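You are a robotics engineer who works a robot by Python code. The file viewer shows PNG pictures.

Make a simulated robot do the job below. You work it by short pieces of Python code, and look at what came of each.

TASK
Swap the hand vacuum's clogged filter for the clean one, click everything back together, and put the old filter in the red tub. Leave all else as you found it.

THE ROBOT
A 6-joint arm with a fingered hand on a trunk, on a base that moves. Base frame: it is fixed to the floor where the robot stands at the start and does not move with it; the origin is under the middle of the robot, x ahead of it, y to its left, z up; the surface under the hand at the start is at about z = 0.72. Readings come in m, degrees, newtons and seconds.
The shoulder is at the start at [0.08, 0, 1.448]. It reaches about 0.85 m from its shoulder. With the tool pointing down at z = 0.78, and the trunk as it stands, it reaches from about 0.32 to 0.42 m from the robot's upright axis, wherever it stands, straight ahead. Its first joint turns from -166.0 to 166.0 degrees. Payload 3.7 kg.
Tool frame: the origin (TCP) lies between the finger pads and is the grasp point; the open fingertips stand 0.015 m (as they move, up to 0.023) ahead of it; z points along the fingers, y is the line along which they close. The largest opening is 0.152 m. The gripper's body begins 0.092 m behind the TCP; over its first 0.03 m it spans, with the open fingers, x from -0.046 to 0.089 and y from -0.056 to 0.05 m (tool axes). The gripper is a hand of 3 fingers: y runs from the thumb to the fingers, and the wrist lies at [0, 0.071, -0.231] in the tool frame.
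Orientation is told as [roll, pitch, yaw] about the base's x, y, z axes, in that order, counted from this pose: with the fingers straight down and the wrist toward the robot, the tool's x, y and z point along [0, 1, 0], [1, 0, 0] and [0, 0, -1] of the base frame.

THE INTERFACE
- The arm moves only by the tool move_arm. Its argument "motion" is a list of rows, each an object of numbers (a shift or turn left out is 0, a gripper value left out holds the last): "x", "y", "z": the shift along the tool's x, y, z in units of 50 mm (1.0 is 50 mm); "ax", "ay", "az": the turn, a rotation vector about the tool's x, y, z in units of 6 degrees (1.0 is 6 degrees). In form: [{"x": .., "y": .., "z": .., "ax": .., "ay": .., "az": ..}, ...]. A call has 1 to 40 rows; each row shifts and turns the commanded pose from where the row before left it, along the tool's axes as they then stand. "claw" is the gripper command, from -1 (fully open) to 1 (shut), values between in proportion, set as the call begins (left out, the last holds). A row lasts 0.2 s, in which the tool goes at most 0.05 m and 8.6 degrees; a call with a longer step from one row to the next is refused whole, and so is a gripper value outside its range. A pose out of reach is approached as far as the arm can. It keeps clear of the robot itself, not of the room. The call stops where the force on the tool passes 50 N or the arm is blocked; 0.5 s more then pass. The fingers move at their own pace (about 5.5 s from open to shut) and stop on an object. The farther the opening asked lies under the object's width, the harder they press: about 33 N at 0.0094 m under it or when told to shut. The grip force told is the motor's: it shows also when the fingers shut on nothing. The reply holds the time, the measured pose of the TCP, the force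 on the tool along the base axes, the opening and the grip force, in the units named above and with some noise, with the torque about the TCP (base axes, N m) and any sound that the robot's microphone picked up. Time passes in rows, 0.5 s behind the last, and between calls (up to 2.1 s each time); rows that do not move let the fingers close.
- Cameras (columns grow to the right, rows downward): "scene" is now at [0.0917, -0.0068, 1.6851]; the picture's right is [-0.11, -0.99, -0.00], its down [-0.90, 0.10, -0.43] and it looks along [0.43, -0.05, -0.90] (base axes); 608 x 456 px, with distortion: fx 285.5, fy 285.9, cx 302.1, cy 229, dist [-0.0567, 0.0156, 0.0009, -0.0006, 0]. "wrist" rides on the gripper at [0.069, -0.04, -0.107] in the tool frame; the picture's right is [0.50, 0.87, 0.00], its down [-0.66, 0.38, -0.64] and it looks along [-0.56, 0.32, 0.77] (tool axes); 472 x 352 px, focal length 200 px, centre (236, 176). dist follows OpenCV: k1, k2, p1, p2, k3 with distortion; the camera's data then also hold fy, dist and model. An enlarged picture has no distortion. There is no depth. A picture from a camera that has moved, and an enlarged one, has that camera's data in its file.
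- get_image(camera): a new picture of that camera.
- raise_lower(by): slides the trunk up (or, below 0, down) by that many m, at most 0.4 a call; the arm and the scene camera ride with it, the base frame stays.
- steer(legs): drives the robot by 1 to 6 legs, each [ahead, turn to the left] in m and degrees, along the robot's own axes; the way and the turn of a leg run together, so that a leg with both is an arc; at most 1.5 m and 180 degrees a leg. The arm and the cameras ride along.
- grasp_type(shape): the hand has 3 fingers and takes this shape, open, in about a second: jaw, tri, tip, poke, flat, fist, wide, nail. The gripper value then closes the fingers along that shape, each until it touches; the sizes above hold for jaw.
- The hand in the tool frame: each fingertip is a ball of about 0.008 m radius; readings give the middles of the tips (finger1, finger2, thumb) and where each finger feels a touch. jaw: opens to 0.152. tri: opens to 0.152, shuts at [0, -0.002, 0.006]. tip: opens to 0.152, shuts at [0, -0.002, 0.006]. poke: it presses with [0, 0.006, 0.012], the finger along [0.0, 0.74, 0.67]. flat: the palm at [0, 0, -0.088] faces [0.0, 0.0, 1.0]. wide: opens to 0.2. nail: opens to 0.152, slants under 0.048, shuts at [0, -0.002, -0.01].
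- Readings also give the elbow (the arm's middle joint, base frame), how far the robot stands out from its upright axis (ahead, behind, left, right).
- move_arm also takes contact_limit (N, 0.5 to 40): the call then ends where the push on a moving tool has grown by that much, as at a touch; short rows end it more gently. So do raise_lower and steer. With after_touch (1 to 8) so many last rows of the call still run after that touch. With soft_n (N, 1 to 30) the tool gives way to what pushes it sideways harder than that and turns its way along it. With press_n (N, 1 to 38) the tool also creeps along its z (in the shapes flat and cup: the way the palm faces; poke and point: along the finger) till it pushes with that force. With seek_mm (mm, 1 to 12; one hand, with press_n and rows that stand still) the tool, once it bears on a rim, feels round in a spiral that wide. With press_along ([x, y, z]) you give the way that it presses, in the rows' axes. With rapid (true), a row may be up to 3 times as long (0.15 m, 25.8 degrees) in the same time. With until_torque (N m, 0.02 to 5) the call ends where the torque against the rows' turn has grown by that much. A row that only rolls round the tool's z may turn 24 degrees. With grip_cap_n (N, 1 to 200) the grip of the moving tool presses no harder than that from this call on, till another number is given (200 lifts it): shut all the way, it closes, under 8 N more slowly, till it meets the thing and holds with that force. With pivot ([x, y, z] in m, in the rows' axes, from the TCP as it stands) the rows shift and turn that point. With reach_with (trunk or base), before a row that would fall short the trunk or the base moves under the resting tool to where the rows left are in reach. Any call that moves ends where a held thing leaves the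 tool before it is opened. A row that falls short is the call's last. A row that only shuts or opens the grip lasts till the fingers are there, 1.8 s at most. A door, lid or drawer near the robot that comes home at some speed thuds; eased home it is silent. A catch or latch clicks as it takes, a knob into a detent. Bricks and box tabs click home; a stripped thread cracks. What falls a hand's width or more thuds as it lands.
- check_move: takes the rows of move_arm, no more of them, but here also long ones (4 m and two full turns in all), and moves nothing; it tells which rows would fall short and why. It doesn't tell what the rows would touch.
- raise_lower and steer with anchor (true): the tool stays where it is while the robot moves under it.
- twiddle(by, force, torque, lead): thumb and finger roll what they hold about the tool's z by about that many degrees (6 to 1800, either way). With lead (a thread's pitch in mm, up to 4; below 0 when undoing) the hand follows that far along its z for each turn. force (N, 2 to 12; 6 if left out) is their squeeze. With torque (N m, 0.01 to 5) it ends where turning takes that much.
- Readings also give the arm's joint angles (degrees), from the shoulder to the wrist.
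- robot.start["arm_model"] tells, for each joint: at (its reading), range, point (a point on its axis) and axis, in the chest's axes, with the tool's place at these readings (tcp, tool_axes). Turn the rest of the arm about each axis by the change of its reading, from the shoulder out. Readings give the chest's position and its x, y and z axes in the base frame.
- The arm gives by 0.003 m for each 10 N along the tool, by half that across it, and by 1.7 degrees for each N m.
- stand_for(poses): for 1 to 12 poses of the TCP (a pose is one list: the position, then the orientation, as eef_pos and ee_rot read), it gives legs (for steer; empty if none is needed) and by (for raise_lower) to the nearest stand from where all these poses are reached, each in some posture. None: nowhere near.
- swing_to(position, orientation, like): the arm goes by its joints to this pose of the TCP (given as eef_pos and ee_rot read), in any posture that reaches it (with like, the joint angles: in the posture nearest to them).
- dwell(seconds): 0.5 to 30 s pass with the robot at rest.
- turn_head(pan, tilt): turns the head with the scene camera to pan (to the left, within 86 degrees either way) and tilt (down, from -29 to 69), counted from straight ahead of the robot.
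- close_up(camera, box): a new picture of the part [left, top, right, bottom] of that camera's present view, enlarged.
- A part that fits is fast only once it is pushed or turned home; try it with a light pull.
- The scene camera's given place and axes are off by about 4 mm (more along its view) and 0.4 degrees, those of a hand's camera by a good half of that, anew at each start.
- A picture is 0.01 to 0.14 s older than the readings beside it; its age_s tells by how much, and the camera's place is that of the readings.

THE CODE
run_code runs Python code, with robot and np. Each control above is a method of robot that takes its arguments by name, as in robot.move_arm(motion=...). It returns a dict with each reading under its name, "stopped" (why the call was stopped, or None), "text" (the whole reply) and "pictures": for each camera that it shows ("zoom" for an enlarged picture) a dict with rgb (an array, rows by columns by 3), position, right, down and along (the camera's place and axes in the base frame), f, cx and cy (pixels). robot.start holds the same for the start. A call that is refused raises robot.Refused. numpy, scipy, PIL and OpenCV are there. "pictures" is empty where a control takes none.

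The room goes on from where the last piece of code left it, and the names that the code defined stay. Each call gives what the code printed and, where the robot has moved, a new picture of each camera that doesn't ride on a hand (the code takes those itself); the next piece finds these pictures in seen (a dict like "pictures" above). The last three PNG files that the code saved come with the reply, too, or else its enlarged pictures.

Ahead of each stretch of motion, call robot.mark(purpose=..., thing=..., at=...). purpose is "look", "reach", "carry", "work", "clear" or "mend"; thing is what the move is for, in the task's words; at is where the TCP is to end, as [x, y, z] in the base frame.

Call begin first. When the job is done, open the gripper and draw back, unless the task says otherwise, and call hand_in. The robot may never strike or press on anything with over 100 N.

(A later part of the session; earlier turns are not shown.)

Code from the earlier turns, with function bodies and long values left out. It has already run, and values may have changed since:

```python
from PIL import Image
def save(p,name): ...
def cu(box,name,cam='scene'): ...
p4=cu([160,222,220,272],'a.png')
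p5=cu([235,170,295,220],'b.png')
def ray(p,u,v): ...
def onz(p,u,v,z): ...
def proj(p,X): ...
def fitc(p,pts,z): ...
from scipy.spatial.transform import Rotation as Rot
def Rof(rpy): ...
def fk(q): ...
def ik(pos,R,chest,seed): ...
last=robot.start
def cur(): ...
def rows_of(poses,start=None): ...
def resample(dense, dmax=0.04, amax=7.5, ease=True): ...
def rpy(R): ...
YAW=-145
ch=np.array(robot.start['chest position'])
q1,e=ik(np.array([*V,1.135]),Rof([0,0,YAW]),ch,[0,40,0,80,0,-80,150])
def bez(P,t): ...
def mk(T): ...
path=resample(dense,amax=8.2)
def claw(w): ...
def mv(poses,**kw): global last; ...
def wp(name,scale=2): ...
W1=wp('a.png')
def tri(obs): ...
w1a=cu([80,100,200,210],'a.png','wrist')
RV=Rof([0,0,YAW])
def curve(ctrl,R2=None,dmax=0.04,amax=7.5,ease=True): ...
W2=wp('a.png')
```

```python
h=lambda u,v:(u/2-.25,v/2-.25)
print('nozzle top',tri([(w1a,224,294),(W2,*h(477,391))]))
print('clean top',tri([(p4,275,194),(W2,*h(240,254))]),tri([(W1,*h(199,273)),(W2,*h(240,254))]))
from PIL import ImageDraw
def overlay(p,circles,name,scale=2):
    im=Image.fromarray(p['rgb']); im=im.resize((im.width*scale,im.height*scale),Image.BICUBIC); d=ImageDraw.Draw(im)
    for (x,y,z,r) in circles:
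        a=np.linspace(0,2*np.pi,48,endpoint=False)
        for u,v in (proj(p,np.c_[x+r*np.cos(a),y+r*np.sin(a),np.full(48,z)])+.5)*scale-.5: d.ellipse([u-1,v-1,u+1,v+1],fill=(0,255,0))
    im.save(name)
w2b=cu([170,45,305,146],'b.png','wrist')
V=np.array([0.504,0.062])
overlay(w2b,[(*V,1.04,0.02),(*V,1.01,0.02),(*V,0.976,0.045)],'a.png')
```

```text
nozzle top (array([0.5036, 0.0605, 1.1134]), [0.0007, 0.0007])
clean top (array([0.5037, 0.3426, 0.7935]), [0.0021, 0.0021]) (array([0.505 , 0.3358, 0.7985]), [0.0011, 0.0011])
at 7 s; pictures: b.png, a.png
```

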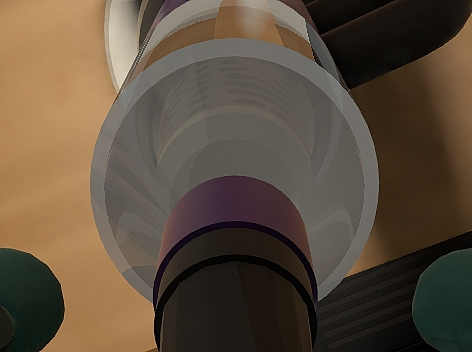

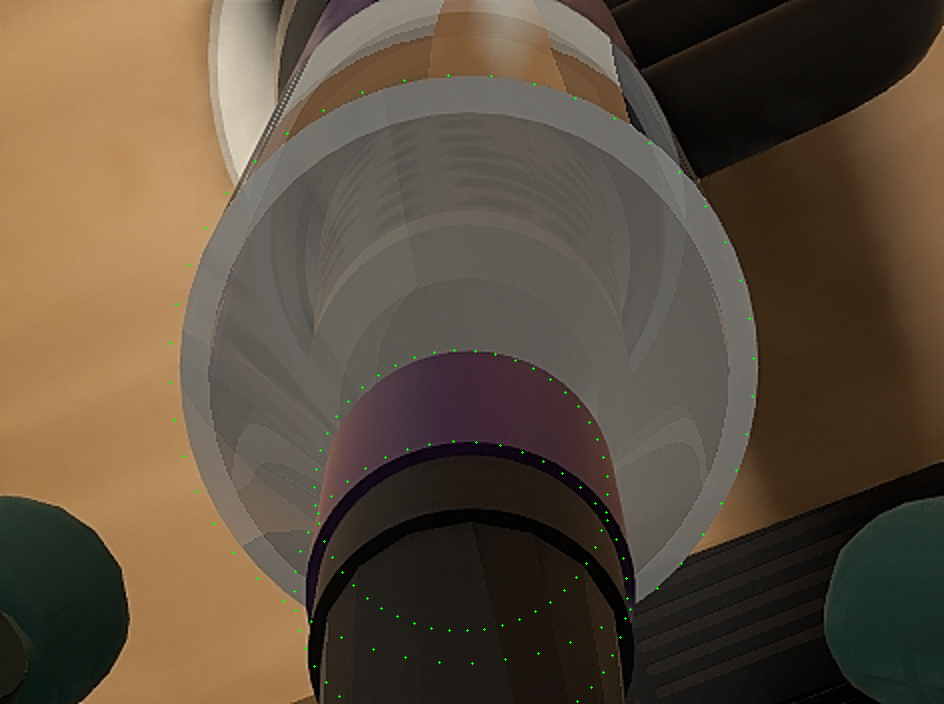

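```python
V=np.array([0.5036,0.0612])
mv(curve([(*V,1.031)],RV,dmax=0.02),claw=claw(0.054))
last=robot.move_arm(motion=[{}]*4,claw=1); print(last['text'])
W3=wp('a.png')
```

```text
t: 8.0
eef_pos: [0.5043, 0.0608, 1.0317]
ee_rot: [-0.2, 0.0, -144.9]
ft_force: [1.1, 0.6, -0.1]
moment: [0.0, -0.01, -0.02]
gripper_width: 0.0538
grasp_force: 0.0
shape: jaw
fingertips: [[0.0304, 0.0177, 0.0063], [-0.0321, 0.0179, 0.0058], [-0.0003, -0.0359, 0.0055]]
joint angles: [-3.0, 17.6, 0.0, 109.2, 20.1, -91.4, 154.9]
elbow: [0.2159, 0.006, 1.1325]
joints allow a turn about the tool's z of: [10.0, -50.0]
trunk travel left (down, up): [-0.808, 0.032]
robot x, y, heading: [0.0001, -0.0002, -0.1]
stands out: [0.606, 0.268, 0.304, 0.304]
chest position: [0.0004, -0.0002, 1.4476]
chest axes: [[1.0, 0.0, -0.0004], [0.0, 1.0, -0.0001], [0.0004, 0.0001, 1.0]]
head pan, tilt: [-6.2, 64.4]
t: 10.4
eef_pos: [0.5033, 0.0613, 1.0306]
ee_rot: [-0.2, 0.0, -144.8]
ft_force: [1.6, -0.9, -1.7]
mean force: [0.78, -0.19, -0.11]
moment: [0.0, -0.02, 0.03]
gripper_width: 0.0342
grasp_force: 33.1
shape: jaw
fingertips: [[0.0196, 0.0123, 0.0055], [-0.0208, 0.012, 0.0063], [0.0007, -0.0249, 0.0055]]
touch: [[0.0162, 0.0097, 0.0053], [-0.0176, 0.0088, 0.0056], [0.0004, -0.0219, 0.0056]]
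joint angles: [-3.1, 17.5, 0.0, 109.2, 20.1, -91.3, 154.9]
elbow: [0.2159, 0.006, 1.1325]
joints allow a turn about the tool's z of: [10.0, -50.0]
trunk travel left (down, up): [-0.808, 0.032]
robot x, y, heading: [0.0001, -0.0002, -0.1]
stands out: [0.606, 0.268, 0.304, 0.304]
chest position: [0.0012, 0.0007, 1.4472]
chest axes: [[1.0, 0.0, -0.0007], [0.0, 1.0, 0.0002], [0.0007, -0.0002, 1.0]]
head pan, tilt: [-6.2, 64.4]
at 10 s; pictures: scene, a.png
```

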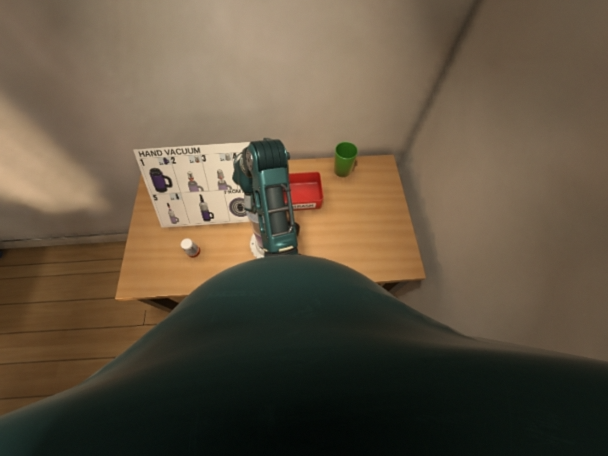

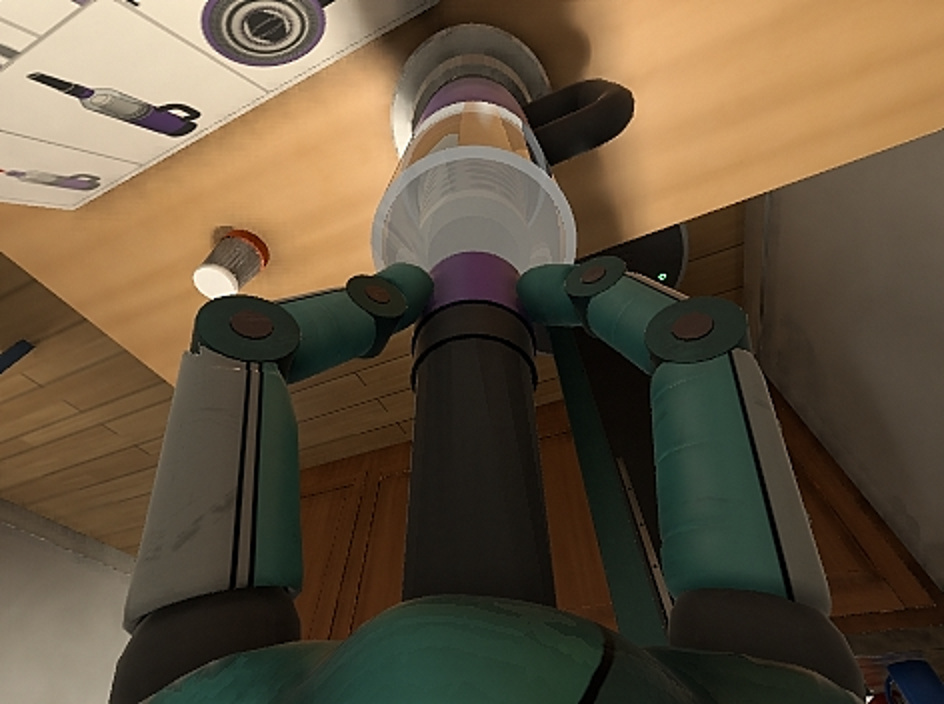

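```python
w3z=cu([170,20,305,121],'b.png','wrist')
BIN_SEAT=1.031
def dz(steps,**kw):
    global last
    last=robot.move_arm(motion=[{'z':-s/0.05} for s in steps],**kw); print(short(last)); return last
def short(r):
    return '\n'.join(l for l in r['text'].split('\n') if not l.startswith(('elbow','stands out','chest axes','head pan','robot x','shape','joints allow')))
def mv(poses,**kw):
    global last
    last=robot.move_arm(motion=rows_of(poses),**kw); print(short(last)); return last
robot.mark(purpose='work',thing='dust bin of the hand vacuum',at=[*V,1.056])
dz([0.003]*5+[0.005]*2)
W4=wp('a.png'); w4z=cu([170,20,305,121],'c.png','wrist')
```

```text
t: 13.0
eef_pos: [0.5039, 0.0602, 1.0542]
ee_rot: [-0.1, 0.1, -144.9]
ft_force: [-0.1, 0.7, -1.8]
moment: [0.02, 0.0, -0.01]
gripper_width: 0.0343
grasp_force: 33.0
fingertips: [[0.0196, 0.0123, 0.0055], [-0.0208, 0.012, 0.0063], [0.0007, -0.0249, 0.0055]]
touch: [[0.0159, 0.0097, 0.0054], [-0.0185, 0.0087, 0.006], [0.0004, -0.0203, 0.0061]]
joint angles: [-3.1, 19.8, 0.0, 111.8, 20.2, -95.9, 156.6]
trunk travel left (down, up): [-0.808, 0.032]
chest position: [0.0006, 0.0006, 1.4475]
heard: pop
at 13 s; pictures: scene, b.png, a.png, c.png
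```

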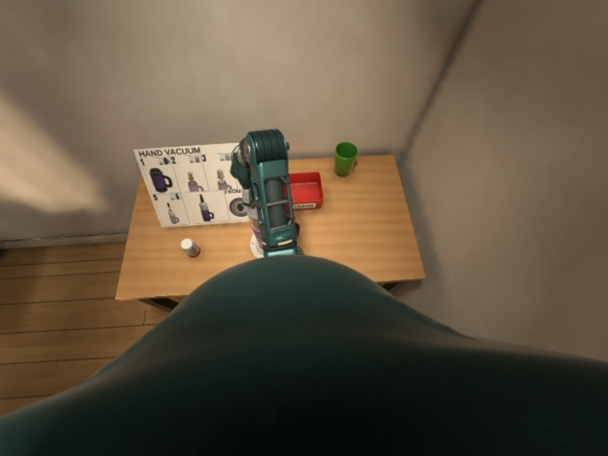

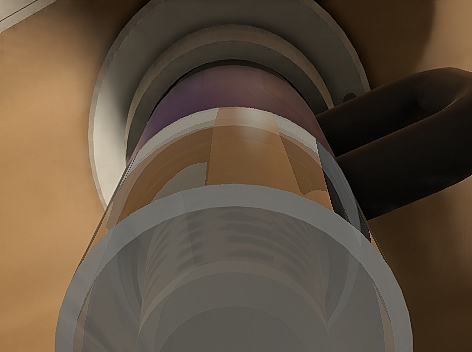

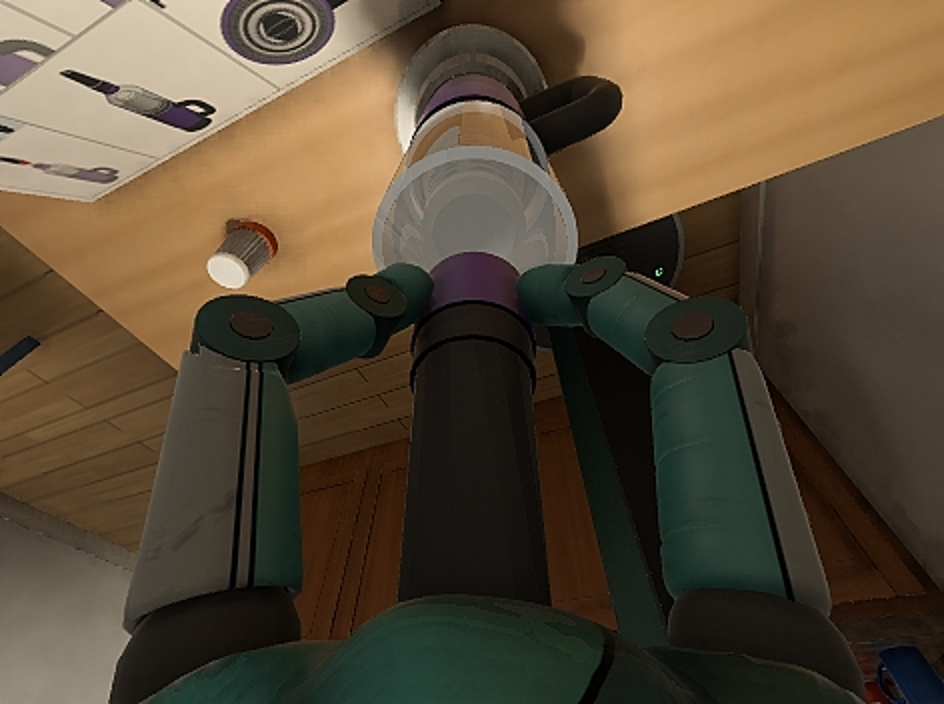

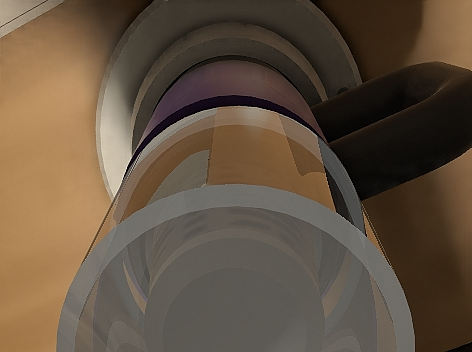

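```python
for z in (0.96,0.97,0.98,0.99):
    print(z,'scene top',fitc(p5,[(214,372),(235,410),(290,428),(340,400),(356,360)],z),'wrist',fitc(w4z,[(145,340),(165,280),(235,245),(305,280),(325,340)],z))
for z in (0.86,0.87,0.88):
    print(z,'bin rim',fitc(w3z,[(135,152),(170,120),(232,106),(295,122),(328,152)],z))
overlay(w4z,[(*V,0.975,0.023),(*V,0.97,0.028),(*V,0.878,0.046)],'a.png')
p,R=cur()
print(robot.check_move(motion=rows_of([(np.array([*V,1.155]),RV),(np.array([0.53,-0.05,1.155]),RV),(np.array([0.52,-0.2,1.05]),RV),(np.array([0.47,-0.30,0.87]),Rof([0,0,-160]))]))['text'])
for pp,y in (((*V,1.155),-145),((0.53,-0.05,1.155),-145),((0.47,-0.30,0.87),-145),((0.47,-0.30,0.87),-165),((0.46,-0.16,0.795),-145)): print(ik(np.array(pp),Rof([0,0,y]),ch,q1))
```

```text
0.96 scene top (array([0.5103, 0.063 , 0.0227]), np.float64(0.0004754340234457456)) wrist (array([0.4962, 0.0646, 0.0274]), np.float64(0.00038568993909312774))
0.97 scene top (array([0.5045, 0.0621, 0.0224]), np.float64(0.0004688772177402073)) wrist (array([0.5003, 0.0628, 0.026 ]), np.float64(0.0003666246912100851))
0.98 scene top (array([0.4987, 0.0611, 0.0221]), np.float64(0.00046232041201048)) wrist (array([0.5043, 0.061 , 0.0247]), np.float64(0.0003475594432923168))
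0.99 scene top (array([0.493 , 0.0602, 0.0217]), np.float64(0.0004557636062264246)) wrist (array([0.5083, 0.0592, 0.0233]), np.float64(0.0003284941954775737))
0.86 bin rim (array([0.4986, 0.0633, 0.048 ]), np.float64(0.0003513874959274396))
0.87 bin rim (array([0.5015, 0.062 , 0.0462]), np.float64(0.0003386283278565827))
0.88 bin rim (array([0.5043, 0.0607, 0.0445]), np.float64(0.000325869159561884))
every row is in reach
fingertips at the last pose, as now bent (base frame): [[0.466, -0.323, 0.867], [0.452, -0.284, 0.866], [0.494, -0.291, 0.866]]
(array([  -3.2972,   31.4062,    0.    ,  119.2879,   21.6221, -113.6003,
        163.7026]), np.float64(2.0449002305591812e-13))
(array([  12.9411,   35.3023,    0.    ,  110.3484,   31.2008, -112.9255,
        152.9504]), np.float64(7.041335791771967e-12))
(array([ 45.6768,  35.6109,   0.    ,  42.0821,  41.1262, -74.6319,
        89.0752]), np.float64(2.908340178151136e-13))
(array([ 44.6478,  29.1165,   0.    ,  54.0451,  37.5265, -65.5631,
       109.774 ]), np.float64(6.5062593346290175e-12))
(array([ 31.8461,  17.9337,   0.    ,  55.5164,  41.7355, -62.5815,
        96.8471]), np.float64(3.334756344201254e-13))
at 13 s; pictures: scene, a.png
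```

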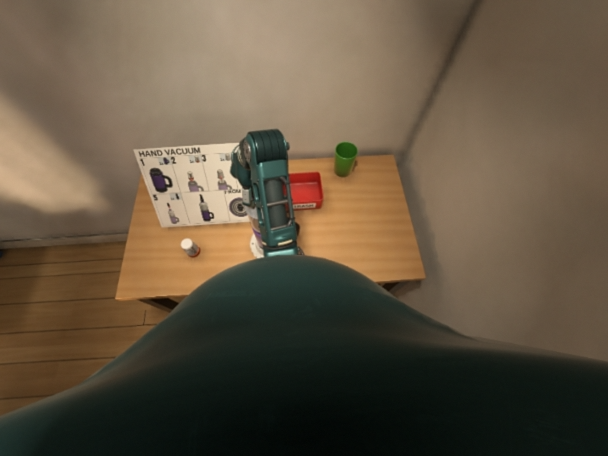

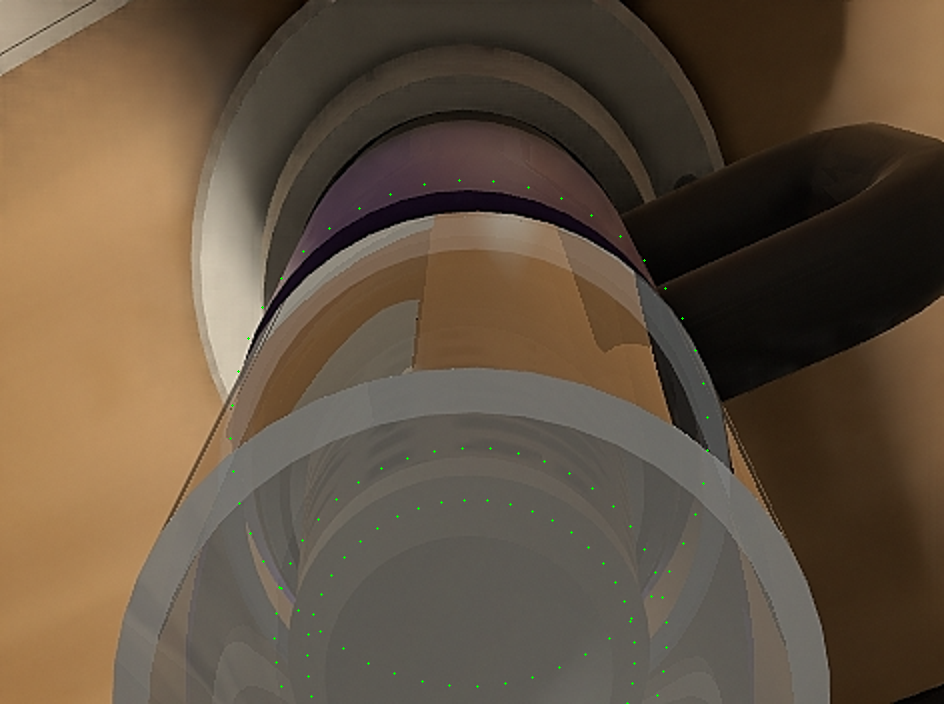

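```python
def route(segs,R2=None,dmax=0.035,amax=7.5,turn=(0,1)):
    # segs: list of bezier control lists, each starting at the end of the one before
    p,R=cur(); R2=R if R2 is None else R2; rv=Rot.from_matrix(R.T@R2).as_rotvec(); P=[p]
    for c in segs:
        a=P[-1]; P+=[bez([a]+list(c),s) for s in np.linspace(0,1,41)[1:]]
    P=np.array(P); L=np.r_[0,np.cumsum(np.linalg.norm(np.diff(P,axis=0),axis=1))]; L/=L[-1]
    t=np.clip((L-turn[0])/(turn[1]-turn[0]),0,1)
    return resample([(x,R@Rot.from_rotvec(rv*s).as_matrix()) for x,s in zip(P,t)],dmax,amax)
B=np.array([0.47,-0.31])
path=route([[(*V,1.138)],[(*V,1.155),(V[0],V[1]-0.025,1.155)],[(0.51,-0.04,1.155),(0.51,-0.06,1.14),(0.50,-0.13,1.10)],[(0.48,-0.25,1.03),(*B,0.98),(*B,0.886)]],RV,dmax=0.03)
c=robot.check_move(motion=rows_of(path)); print(len(path),c['text'])
if 'every row' in c['text']:
    robot.mark(purpose='carry',thing='dust bin of the hand vacuum',at=[*B,0.873])
    mv(path)
    if not last['stopped']: dz([-0.003]*8,contact_limit=3)
    W5=wp('a.png')
```

```text
21 every row is in reach
fingertips at the last pose, as now bent (base frame): [[0.472, -0.333, 0.883], [0.448, -0.299, 0.882], [0.491, -0.295, 0.882]]
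t: 17.7
eef_pos: [0.4692, -0.3105, 0.8869]
ee_rot: [0.5, -0.2, -145.3]
ft_force: [-0.3, -0.1, -0.8]
moment: [0.02, 0.01, 0.0]
gripper_width: 0.0346
grasp_force: 32.5
fingertips: [[0.0196, 0.0123, 0.0055], [-0.0208, 0.0117, 0.0049], [0.0007, -0.0249, 0.0055]]
touch: [[0.0155, 0.0104, 0.0054], [-0.018, 0.0094, 0.005], [-0.0009, -0.021, 0.0059]]
joint angles: [46.6, 35.5, 0.0, 46.5, 40.3, -77.8, 91.2]
trunk travel left (down, up): [-0.808, 0.032]
chest position: [0.0007, 0.0002, 1.4475]
t: 19.7
eef_pos: [0.4696, -0.3093, 0.8721]
ee_rot: [0.4, -0.2, -145.3]
ft_force: [0.1, 0.6, -0.6]
moment: [0.02, -0.01, 0.01]
gripper_width: 0.0347
grasp_force: 33.2
fingertips: [[0.0196, 0.0123, 0.0055], [-0.0208, 0.0117, 0.0049], [0.0007, -0.0249, 0.0055]]
touch: [[0.016, 0.0104, 0.0051], [-0.0176, 0.0092, 0.0049], [0.0005, -0.0209, 0.0062]]
joint angles: [46.4, 37.0, 0.0, 40.0, 41.1, -74.0, 88.0]
trunk travel left (down, up): [-0.808, 0.032]
chest position: [0.0008, 0.0004, 1.4475]
stopped in row 7: the force on the tool changed by as much as was asked; the commanded pose now lies on the row's line, as far along as the tool got
at 20 s; pictures: scene, a.png
```

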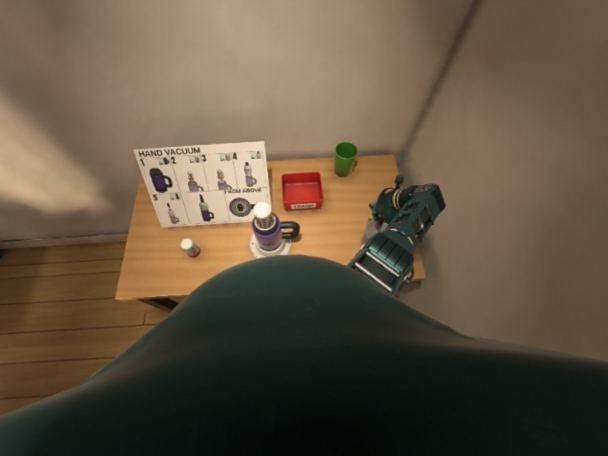

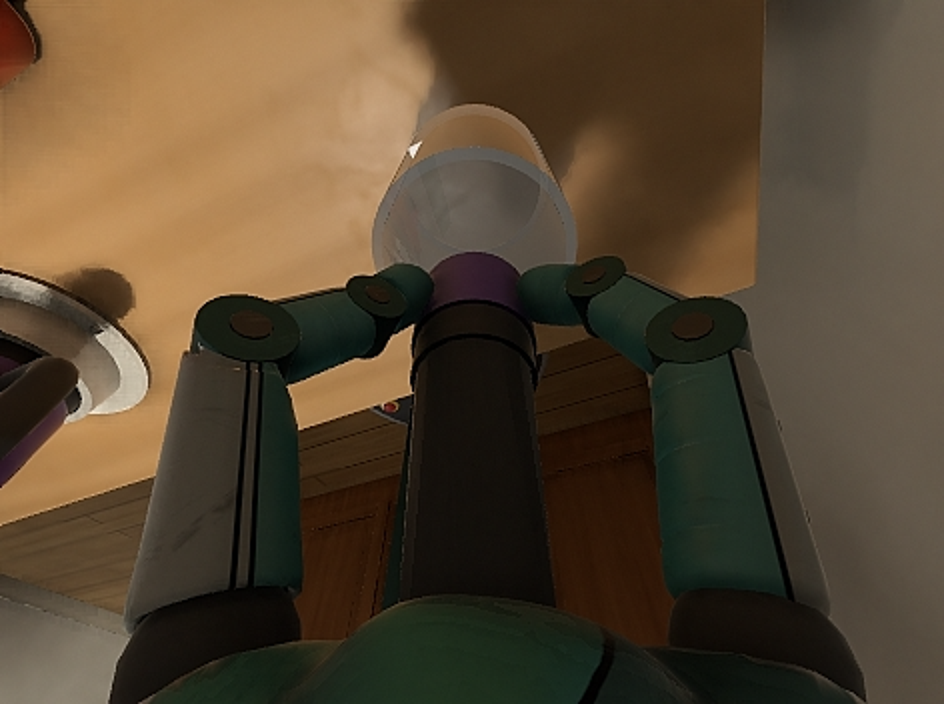

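```python
BIN_DOWN=np.array([0.4695,-0.3098,0.872])
s1=cu([232,195,312,262],'a.png'); s2=cu([243,197,288,240],'b.png'); s3=cu([270,160,340,215],'c.png')
```

```text
at 20 s; pictures: a.png, b.png, c.png
```

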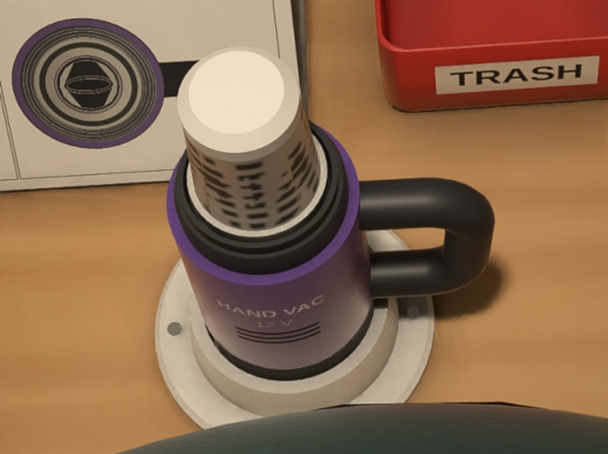

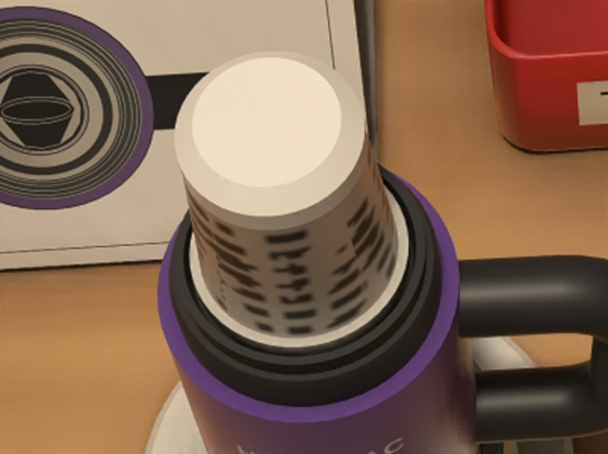

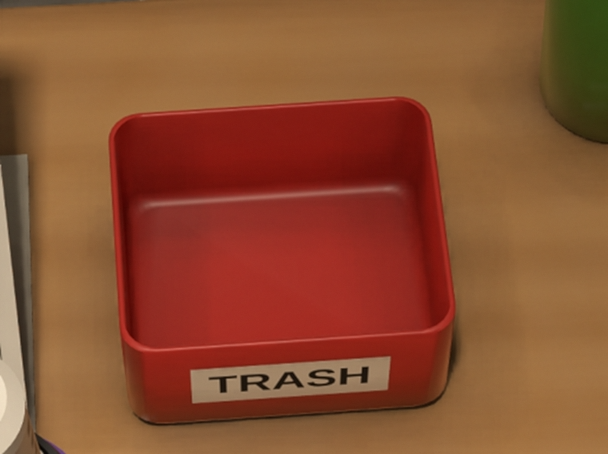

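```python
def fitz(p,pts,x):
    from scipy.optimize import brentq
    z=brentq(lambda z:fitc(p,pts,z)[0][0]-x,0.7,1.2); return round(z,4),fitc(p,pts,z)
print('purple top',fitc(s2,[(159,300),(180,365),(240,410),(310,421),(390,395),(445,340),(460,280),(440,215)],0.878))
X=0.506
print('top disc',fitz(s2,[(192,125),(265,57),(340,118),(268,187),(215,78),(320,165)],X))
print('chamfer edge',fitz(s2,[(175,137),(200,192),(270,216),(340,187),(366,130)],X))
print('band bottom',fitz(s2,[(190,192),(225,222),(275,230),(330,209),(362,168)],X))
print('flange',fitz(s2,[(190,260),(215,315),(300,347),(380,312),(409,245)],X))
print('tub',[onz(s3,u,v,0.78) for u,v in ((110,118),(428,96),(458,330),(124,350))],onz(s3,290,416,0.72))
```

```text
purple top (array([0.5068, 0.0633, 0.045 ]), np.float64(0.00034637559979319027))
top disc (0.9774, (array([0.506 , 0.0635, 0.0201]), np.float64(0.00023096138863208313)))
chamfer edge (0.9717, (array([0.506 , 0.063 , 0.0259]), np.float64(9.912296703982679e-05)))
band bottom (0.9633, (array([0.506 , 0.0637, 0.0257]), np.float64(0.00014666292355082836)))
flange (0.9028, (array([0.506 , 0.0632, 0.0319]), np.float64(0.00012246451355656107)))
tub [array([0.766 , 0.0003, 0.78  ]), array([ 0.7625, -0.1501,  0.78  ]), array([ 0.6332, -0.1461,  0.78  ]), array([0.639 , 0.0038, 0.78  ])] [ 0.6309 -0.0702  0.72  ]
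at 20 s; pictures: none, as the robot has not moved
```

```python
def grip(c,n=1,**kw):
    global last
    last=robot.move_arm(motion=[{}]*n,claw=c,**kw); print(short(last)); return last
robot.mark(purpose='clear',thing='dust bin of the hand vacuum',at=[*B,0.872])
grip(claw(0.056))
robot.mark(purpose='reach',thing='filter shroud',at=[*V,0.958])
path=route([[(*B,0.965)],[(*B,1.03),(0.48,-0.22,1.035),(0.487,-0.12,1.035)],[(0.497,0.0,1.035),(*V,1.04),(*V,0.995)]],RV,dmax=0.035)
mv(path,claw=claw(0.078))
W6=wp('a.png'); w6z=cu([170,60,305,161],'b.png','wrist')
overlay(w6z,[(*V,0.977,0.020),(*V,0.9717,0.0259),(*V,0.902,0.032)],'b.png')
```

```text
t: 20.9
eef_pos: [0.4704, -0.3102, 0.8715]
ee_rot: [0.5, -0.2, -145.4]
ft_force: [0.2, 0.5, 1.2]
mean force: [-0.26, -0.15, 0.0]
moment: [-0.01, 0.02, 0.0]
gripper_width: 0.0582
grasp_force: 0.0
fingertips: [[0.0328, 0.0178, 0.0057], [-0.0318, 0.0179, 0.0061], [0.0005, -0.0368, 0.0059]]
joint angles: [46.4, 37.2, 0.0, 39.5, 41.1, -73.7, 87.9]
trunk travel left (down, up): [-0.808, 0.032]
chest position: [0.0003, 0.0005, 1.4475]
t: 24.5
eef_pos: [0.5006, 0.0595, 0.9985]
ee_rot: [0.1, 0.0, -144.9]
ft_force: [0.4, 1.1, 0.2]
moment: [-0.01, -0.02, 0.02]
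gripper_width: 0.0779
grasp_force: 0.2
fingertips: [[0.04, 0.0235, 0.0059], [-0.0402, 0.0226, 0.0055], [0.0001, -0.0474, 0.0061]]
joint angles: [-3.1, 14.6, 0.0, 105.7, 19.9, -85.2, 152.6]
trunk travel left (down, up): [-0.808, 0.032]
chest position: [0.0003, 0.0004, 1.4476]
at 25 s; pictures: scene, a.png, b.png
```

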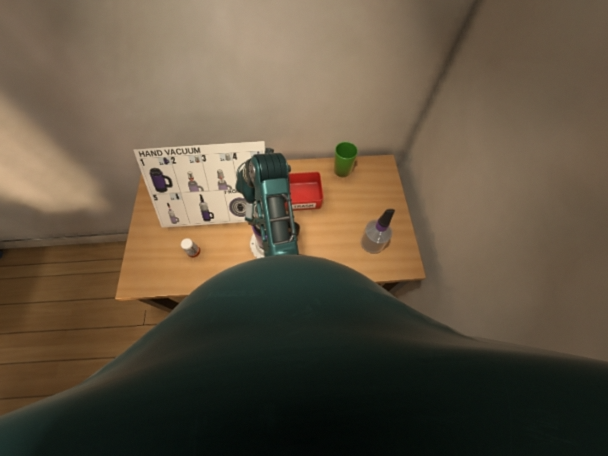

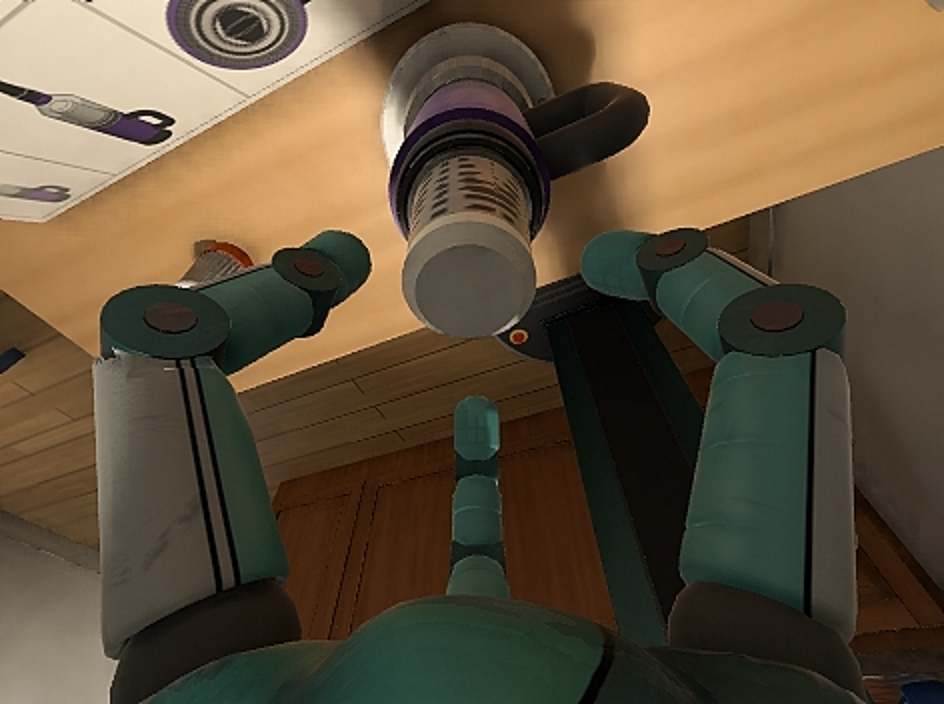

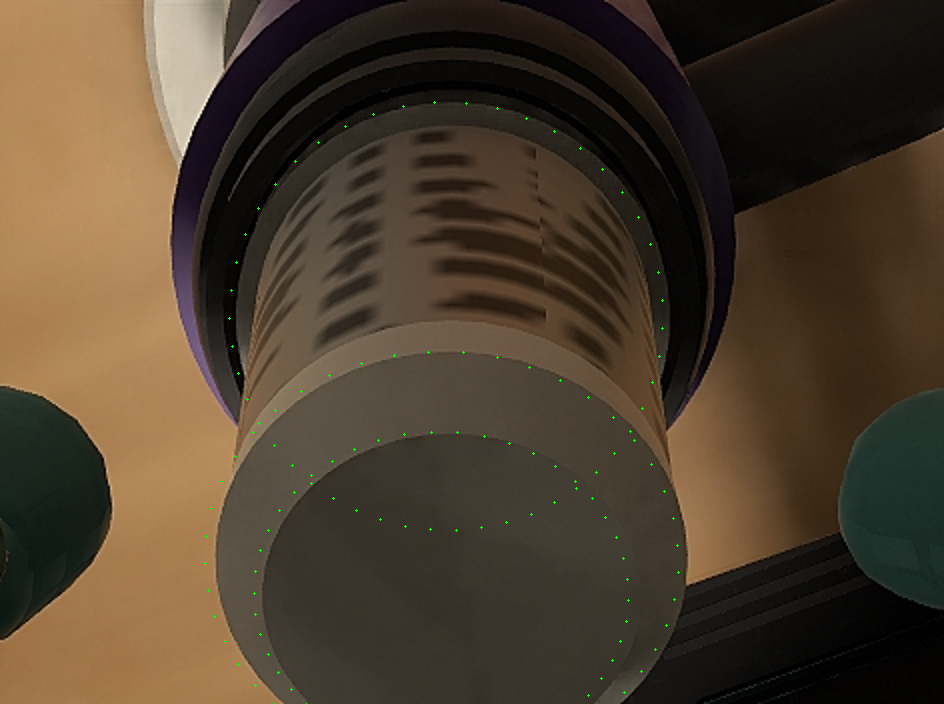

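```python
mv(curve([(*V,0.98),(*V,0.957)],RV,dmax=0.02),claw=claw(0.066))
grip(1,3)
print(np.array(last['eef_pos'])-[*V,0.957])
w7z=cu([160,60,315,176],'b.png','wrist')
SH_SEAT=last['eef_pos'][2]
robot.mark(purpose='work',thing='filter shroud',at=[*V,0.982])
dz([0.003]*5+[0.005]*2)
W8=wp('a.png'); w8z=cu([160,60,315,176],'c.png','wrist')
```

```text
t: 25.8
eef_pos: [0.5052, 0.0615, 0.9551]
ee_rot: [-0.2, 0.0, -144.9]
ft_force: [0.8, 1.0, 0.0]
moment: [-0.03, 0.02, -0.01]
gripper_width: 0.0658
grasp_force: 0.1
fingertips: [[0.0364, 0.0219, 0.0061], [-0.0353, 0.0209, 0.0056], [-0.0004, -0.0413, 0.0062]]
joint angles: [-3.2, 13.1, 0.0, 98.1, 20.8, -76.7, 149.7]
trunk travel left (down, up): [-0.808, 0.032]
chest position: [0.0003, 0.0004, 1.4475]
t: 27.3
eef_pos: [0.5053, 0.0616, 0.9552]
ee_rot: [-0.2, 0.0, -144.9]
ft_force: [0.9, 0.0, -0.4]
mean force: [-0.17, 0.11, 0.13]
moment: [0.0, 0.0, -0.04]
gripper_width: 0.0485
grasp_force: 32.3
fingertips: [[0.0263, 0.0148, 0.0056], [-0.0257, 0.0151, 0.0049], [0.0001, -0.0313, 0.0044]]
touch: [[0.0221, 0.0129, 0.0063], [-0.0228, 0.0121, 0.0059], [-0.0003, -0.0274, 0.0048]]
joint angles: [-3.2, 13.1, 0.0, 98.2, 20.7, -76.7, 149.7]
trunk travel left (down, up): [-0.808, 0.032]
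chest position: [0.0003, 0.0006, 1.4475]
[ 0.0017  0.0004 -0.0018]
t: 29.1
eef_pos: [0.5044, 0.0616, 0.9802]
ee_rot: [-0.2, 0.0, -144.9]
ft_force: [-0.8, 0.1, 0.2]
moment: [-0.01, 0.02, 0.04]
gripper_width: 0.0481
grasp_force: 33.2
fingertips: [[0.0263, 0.0148, 0.0056], [-0.0257, 0.0151, 0.0049], [0.0001, -0.0313, 0.0044]]
touch: [[0.0215, 0.0134, 0.0059], [-0.0235, 0.0119, 0.0055], [-0.0003, -0.027, 0.0044]]
joint angles: [-3.1, 14.1, 0.0, 102.3, 20.4, -81.5, 151.4]
trunk travel left (down, up): [-0.808, 0.032]
chest position: [0.0004, 0.0006, 1.4475]
at 29 s; pictures: scene, b.png, a.png, c.png
```

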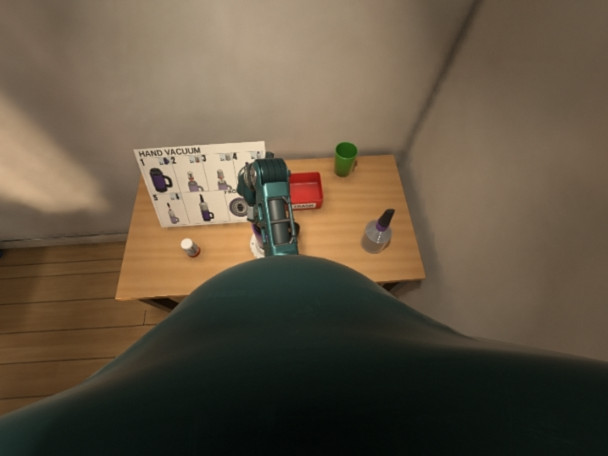

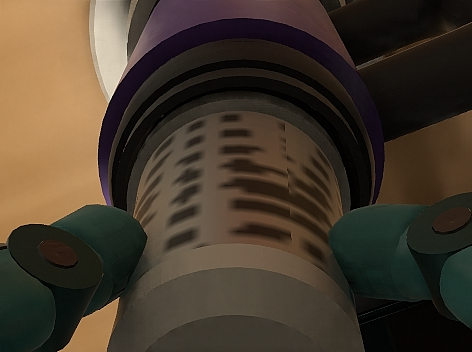

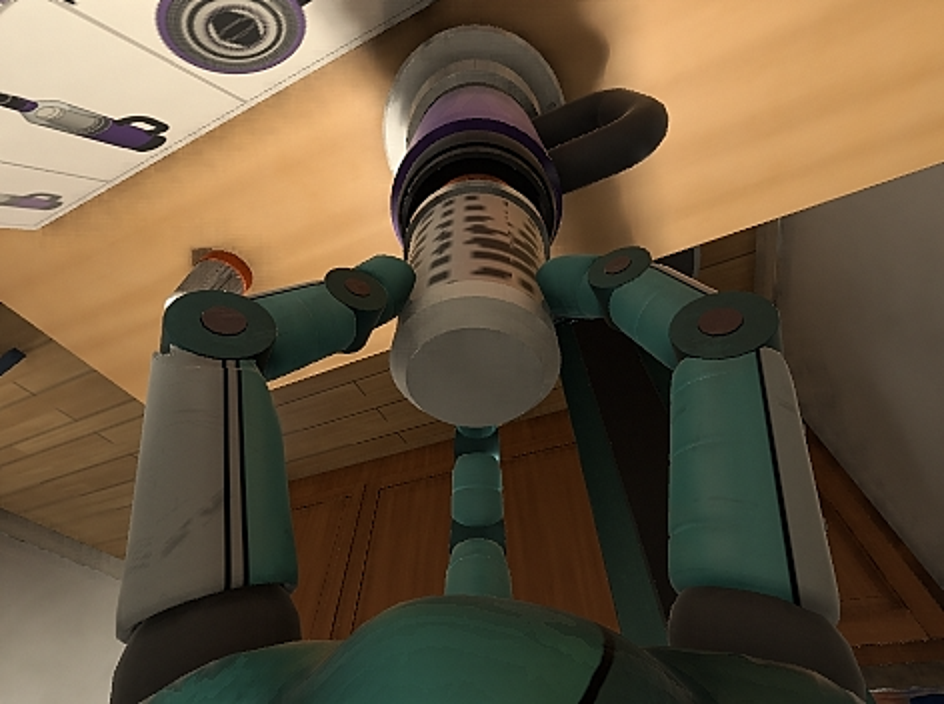

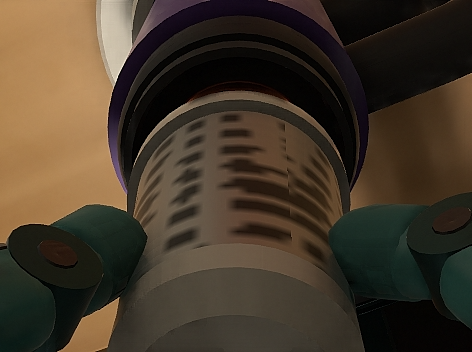

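```python
Rc=RV.copy()   # commanded orientation, tracked
def cur(): return np.array(last['eef_pos']),Rc
def mv(poses,**kw):
    global last,Rc
    last=robot.move_arm(motion=rows_of(poses),**kw); print(short(last))
    Rc=poses[-1][1] if not last['stopped'] else Rof(last['ee_rot'])
    return last
V=np.array([0.504,0.0613])
SP=np.array([0.46,-0.15])
path=route([[(*V,1.04)],[(*V,1.058),(V[0]-0.003,V[1]-0.025,1.058)],[(0.485,-0.09,1.058),(*SP,1.04),(*SP,0.92)],[(*SP,0.803)]],RV,dmax=0.03)
robot.mark(purpose='carry',thing='filter shroud',at=[*SP,0.785])
mv(path)
if not last['stopped']: dz([-0.003]*10,contact_limit=3)
W9=wp('a.png'); s4=cu([238,200,292,245],'b.png')
```

```text
t: 33.2
eef_pos: [0.4575, -0.1469, 0.801]
ee_rot: [-0.2, 0.0, -144.9]
ft_force: [-0.2, -0.6, 0.8]
moment: [0.01, 0.02, 0.0]
gripper_width: 0.0484
grasp_force: 33.5
fingertips: [[0.0263, 0.0148, 0.0056], [-0.0257, 0.0151, 0.0049], [0.0001, -0.0313, 0.0044]]
touch: [[0.0218, 0.014, 0.0059], [-0.0235, 0.0121, 0.005], [-0.0003, -0.0271, 0.0047]]
joint angles: [30.4, 15.7, 0.0, 60.5, 40.8, -64.0, 100.1]
trunk travel left (down, up): [-0.808, 0.032]
chest position: [0.0006, 0.0004, 1.4475]
t: 35.5
eef_pos: [0.4627, -0.1479, 0.7811]
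ee_rot: [-0.2, 0.1, -144.9]
ft_force: [1.5, 0.5, 0.6]
moment: [0.02, -0.01, -0.02]
gripper_width: 0.0491
grasp_force: 32.3
fingertips: [[0.0263, 0.0148, 0.0056], [-0.0257, 0.0151, 0.0049], [0.0001, -0.0313, 0.0044]]
touch: [[0.0225, 0.0125, 0.0057], [-0.0233, 0.0126, 0.0069], [0.0003, -0.0265, 0.0046]]
joint angles: [30.5, 18.4, 0.0, 51.3, 43.3, -59.3, 95.0]
trunk travel left (down, up): [-0.808, 0.032]
chest position: [0.0007, 0.0004, 1.4475]
stopped in row 9: the force on the tool changed by as much as was asked; the commanded pose now lies on the row's line, as far along as the tool got
at 36 s; pictures: scene, a.png, b.png
```

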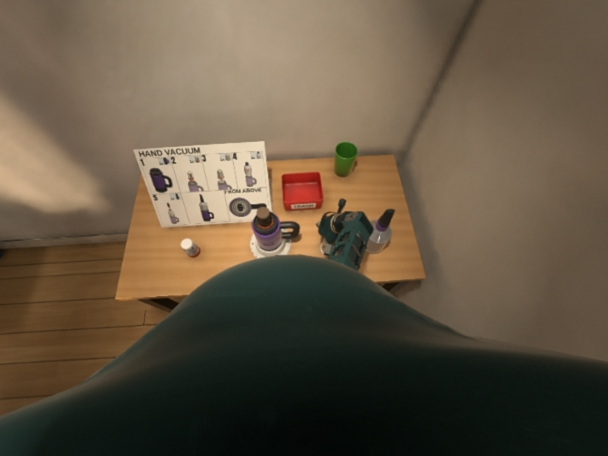

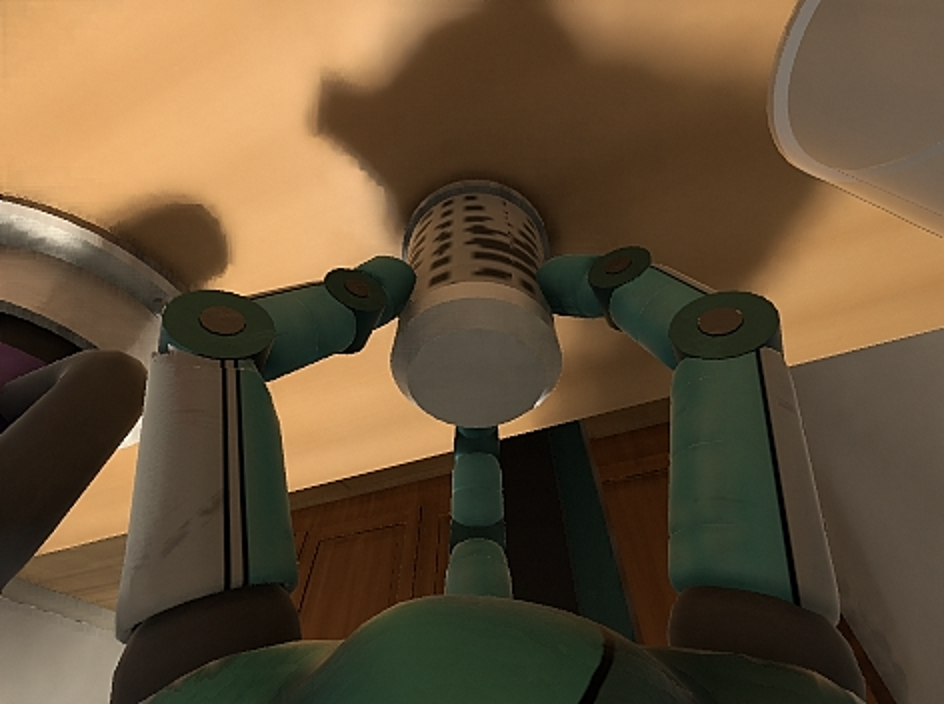

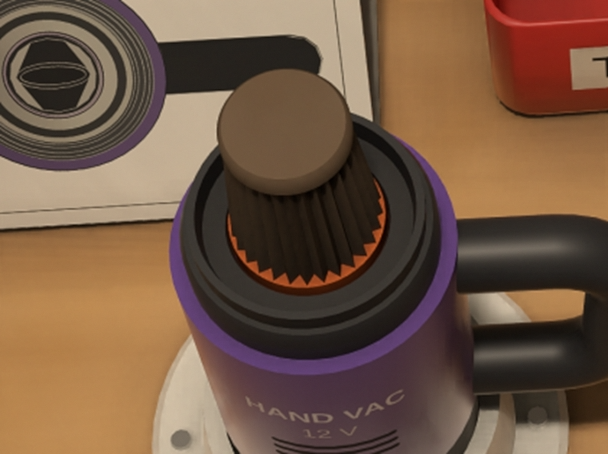

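```python
print('top disc',fitz(s4,[(219,128),(283,69),(348,120),(285,181),(238,85),(330,162)],X))
print('cap bottom',fitz(s4,[(224,160),(250,187),(288,196),(330,178),(352,140)],X))
print('orange top',fitz(s4,[(228,225),(250,267),(307,287),(365,260),(386,215)],X))
Xc=0.5045
print('clean top',fitz(p4,[(224,205),(280,150),(326,185),(270,239),(240,167),(310,222)],Xc))
print('clean cap bottom',fitz(p4,[(245,243),(272,250),(305,238),(325,217),(332,190)],Xc))
print('clean orange top',fitz(p4,[(290,303),(325,308),(360,292),(382,266),(390,238)],Xc))
print(last['eef_pos'])
```

```text
top disc (0.9551, (array([0.506 , 0.0635, 0.0187]), np.float64(0.00038301367444937284)))
cap bottom (0.9474, (array([0.506 , 0.0636, 0.0192]), np.float64(0.0002420298763587854)))
orange top (0.8973, (array([0.506 , 0.0634, 0.0242]), np.float64(0.00022660610173546453)))
clean top (0.7947, (array([0.5045, 0.3441, 0.0186]), np.float64(0.00047188406138119754)))
clean cap bottom (0.7886, (array([0.5045, 0.3449, 0.0198]), np.float64(0.00022254880257866622)))
clean orange top (0.7401, (array([0.5045, 0.3445, 0.0253]), np.float64(0.00034458078625650146)))
[0.4627, -0.1479, 0.7811]
at 36 s; pictures: none, as the robot has not moved
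```

```python
robot.mark(purpose='clear',thing='filter shroud',at=[0.462,-0.148,0.781])
a=np.array(last['eef_pos']); grip(claw(0.066))
SH_DOWN=(a+np.array(last['eef_pos']))/2
Pc=SH_DOWN.copy()
def cur(): return Pc,Rc
def mv(poses,**kw):
    global last,Rc,Pc
    last=robot.move_arm(motion=rows_of(poses),**kw); print(short(last))
    if last['stopped']: Pc=np.array(last['eef_pos']); Rc=Rof(last['ee_rot'])
    else: Pc,Rc=poses[-1]
    return last
def dz(steps,**kw):
    global last,Pc
    last=robot.move_arm(motion=[{'z':-s/0.05} for s in steps],**kw); print(short(last))
    Pc=np.array(last['eef_pos']) if (last['stopped'] or 'press_n' in kw or 'soft_n' in kw) else Pc+[0,0,sum(steps)]
    return last
robot.mark(purpose='reach',thing='clogged filter',at=[*V,0.943])
x,y=SH_DOWN[:2]
path=route([[(x,y,0.86)],[(x,y,0.96),(0.472,-0.10,1.0),(0.484,-0.04,1.0)],[(0.494,0.01,1.0),(*V,1.015),(*V,0.972)],[(*V,0.943)]],RV,dmax=0.03)
mv(path)
W10=wp('a.png'); w10z=cu([160,60,315,196],'b.png','wrist')
overlay(w10z,[(*V,0.955,0.0187),(*V,0.897,0.0242)],'b.png')
```

```text
t: 36.7
eef_pos: [0.4601, -0.148, 0.7803]
ee_rot: [-0.2, 0.0, -144.9]
ft_force: [-0.3, -0.2, 0.0]
mean force: [0.03, 0.04, 0.79]
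moment: [0.01, 0.03, 0.0]
gripper_width: 0.067
grasp_force: 0.1
fingertips: [[0.0361, 0.0205, 0.0061], [-0.0364, 0.0214, 0.0057], [0.0, -0.0415, 0.0065]]
joint angles: [30.4, 18.4, 0.0, 51.1, 43.3, -59.1, 95.0]
trunk travel left (down, up): [-0.808, 0.032]
chest position: [0.0002, 0.0006, 1.4475]
t: 40.4
eef_pos: [0.5024, 0.0615, 0.9442]
ee_rot: [-0.2, 0.0, -144.9]
ft_force: [0.3, 0.0, 0.8]
moment: [-0.01, 0.0, -0.02]
gripper_width: 0.0669
grasp_force: 0.1
fingertips: [[0.0361, 0.0205, 0.0061], [-0.0364, 0.0214, 0.0057], [0.0, -0.0415, 0.0065]]
joint angles: [-3.0, 12.4, 0.0, 96.7, 21.0, -74.8, 148.7]
trunk travel left (down, up): [-0.808, 0.032]
chest position: [0.0004, 0.0006, 1.4476]
at 40 s; pictures: scene, a.png, b.png
```

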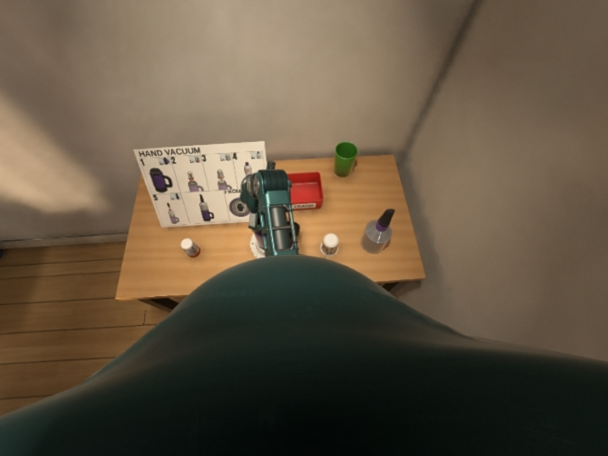

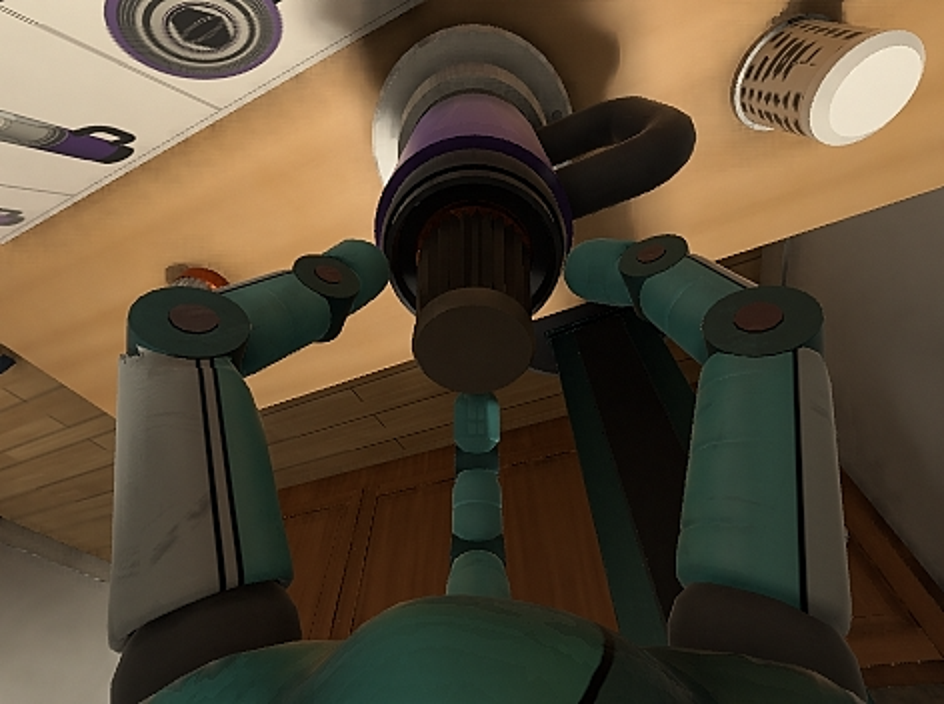

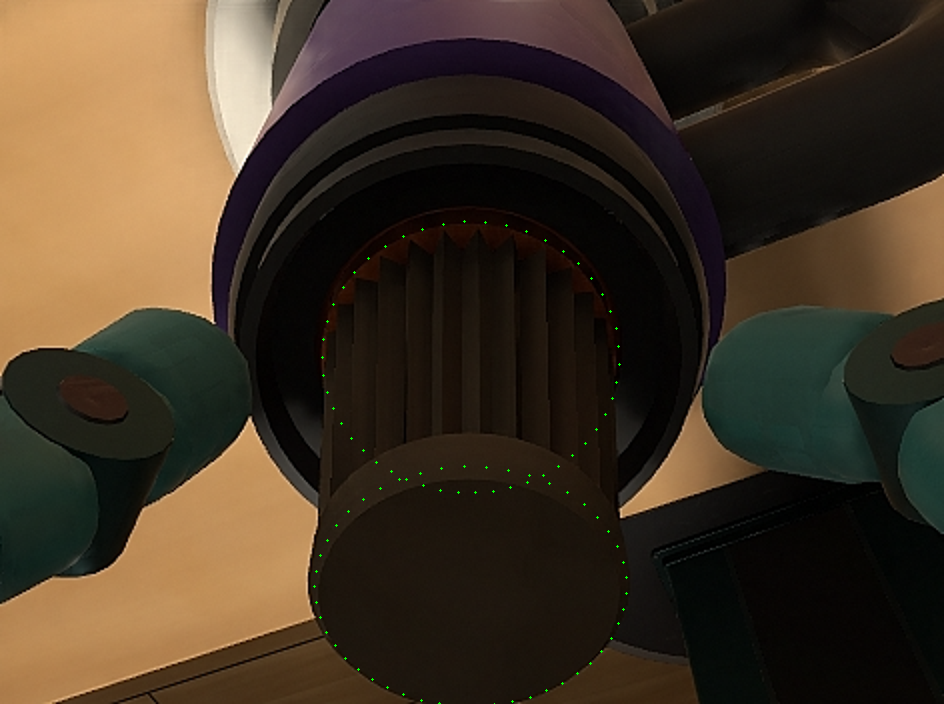

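```python
grip(1,2)
F_SEAT=np.array(last['eef_pos'])
w11z=cu([160,60,315,196],'b.png','wrist')
robot.mark(purpose='work',thing='clogged filter',at=[*V,0.975])
dz([0.003]*5+[0.007,0.01])
W12=wp('a.png'); w12z=cu([160,60,315,196],'c.png','wrist')
```

```text
t: 42.6
eef_pos: [0.5026, 0.061, 0.9443]
ee_rot: [-0.2, 0.1, -144.9]
ft_force: [0.1, 0.9, 0.1]
mean force: [0.29, 0.01, -0.03]
moment: [0.0, 0.01, -0.02]
gripper_width: 0.0343
grasp_force: 23.1
fingertips: [[0.0228, 0.0143, 0.007], [-0.0212, 0.0118, 0.0057], [0.0, -0.0229, 0.0055]]
touch: [[0.0186, 0.0115, 0.0054], [-0.0165, 0.0098, 0.0062], [0.001, -0.0184, 0.0067]]
joint angles: [-2.9, 12.3, 0.0, 96.8, 21.1, -74.7, 148.6]
trunk travel left (down, up): [-0.808, 0.032]
chest position: [0.0005, 0.0006, 1.4475]
t: 44.5
eef_pos: [0.5026, 0.0613, 0.9783]
ee_rot: [-0.2, 0.0, -144.9]
ft_force: [-0.5, 0.0, -0.2]
moment: [0.02, 0.0, 0.0]
gripper_width: 0.0343
grasp_force: 22.8
fingertips: [[0.0231, 0.0133, 0.0057], [-0.0207, 0.0115, 0.0051], [0.0, -0.0229, 0.0055]]
touch: [[0.0186, 0.0107, 0.0062], [-0.0166, 0.0095, 0.0066], [0.0006, -0.0187, 0.006]]
joint angles: [-3.0, 13.6, 0.0, 102.3, 20.5, -81.1, 151.3]
trunk travel left (down, up): [-0.808, 0.032]
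chest position: [0.0004, 0.0006, 1.4475]
at 44 s; pictures: scene, b.png, a.png, c.png
```

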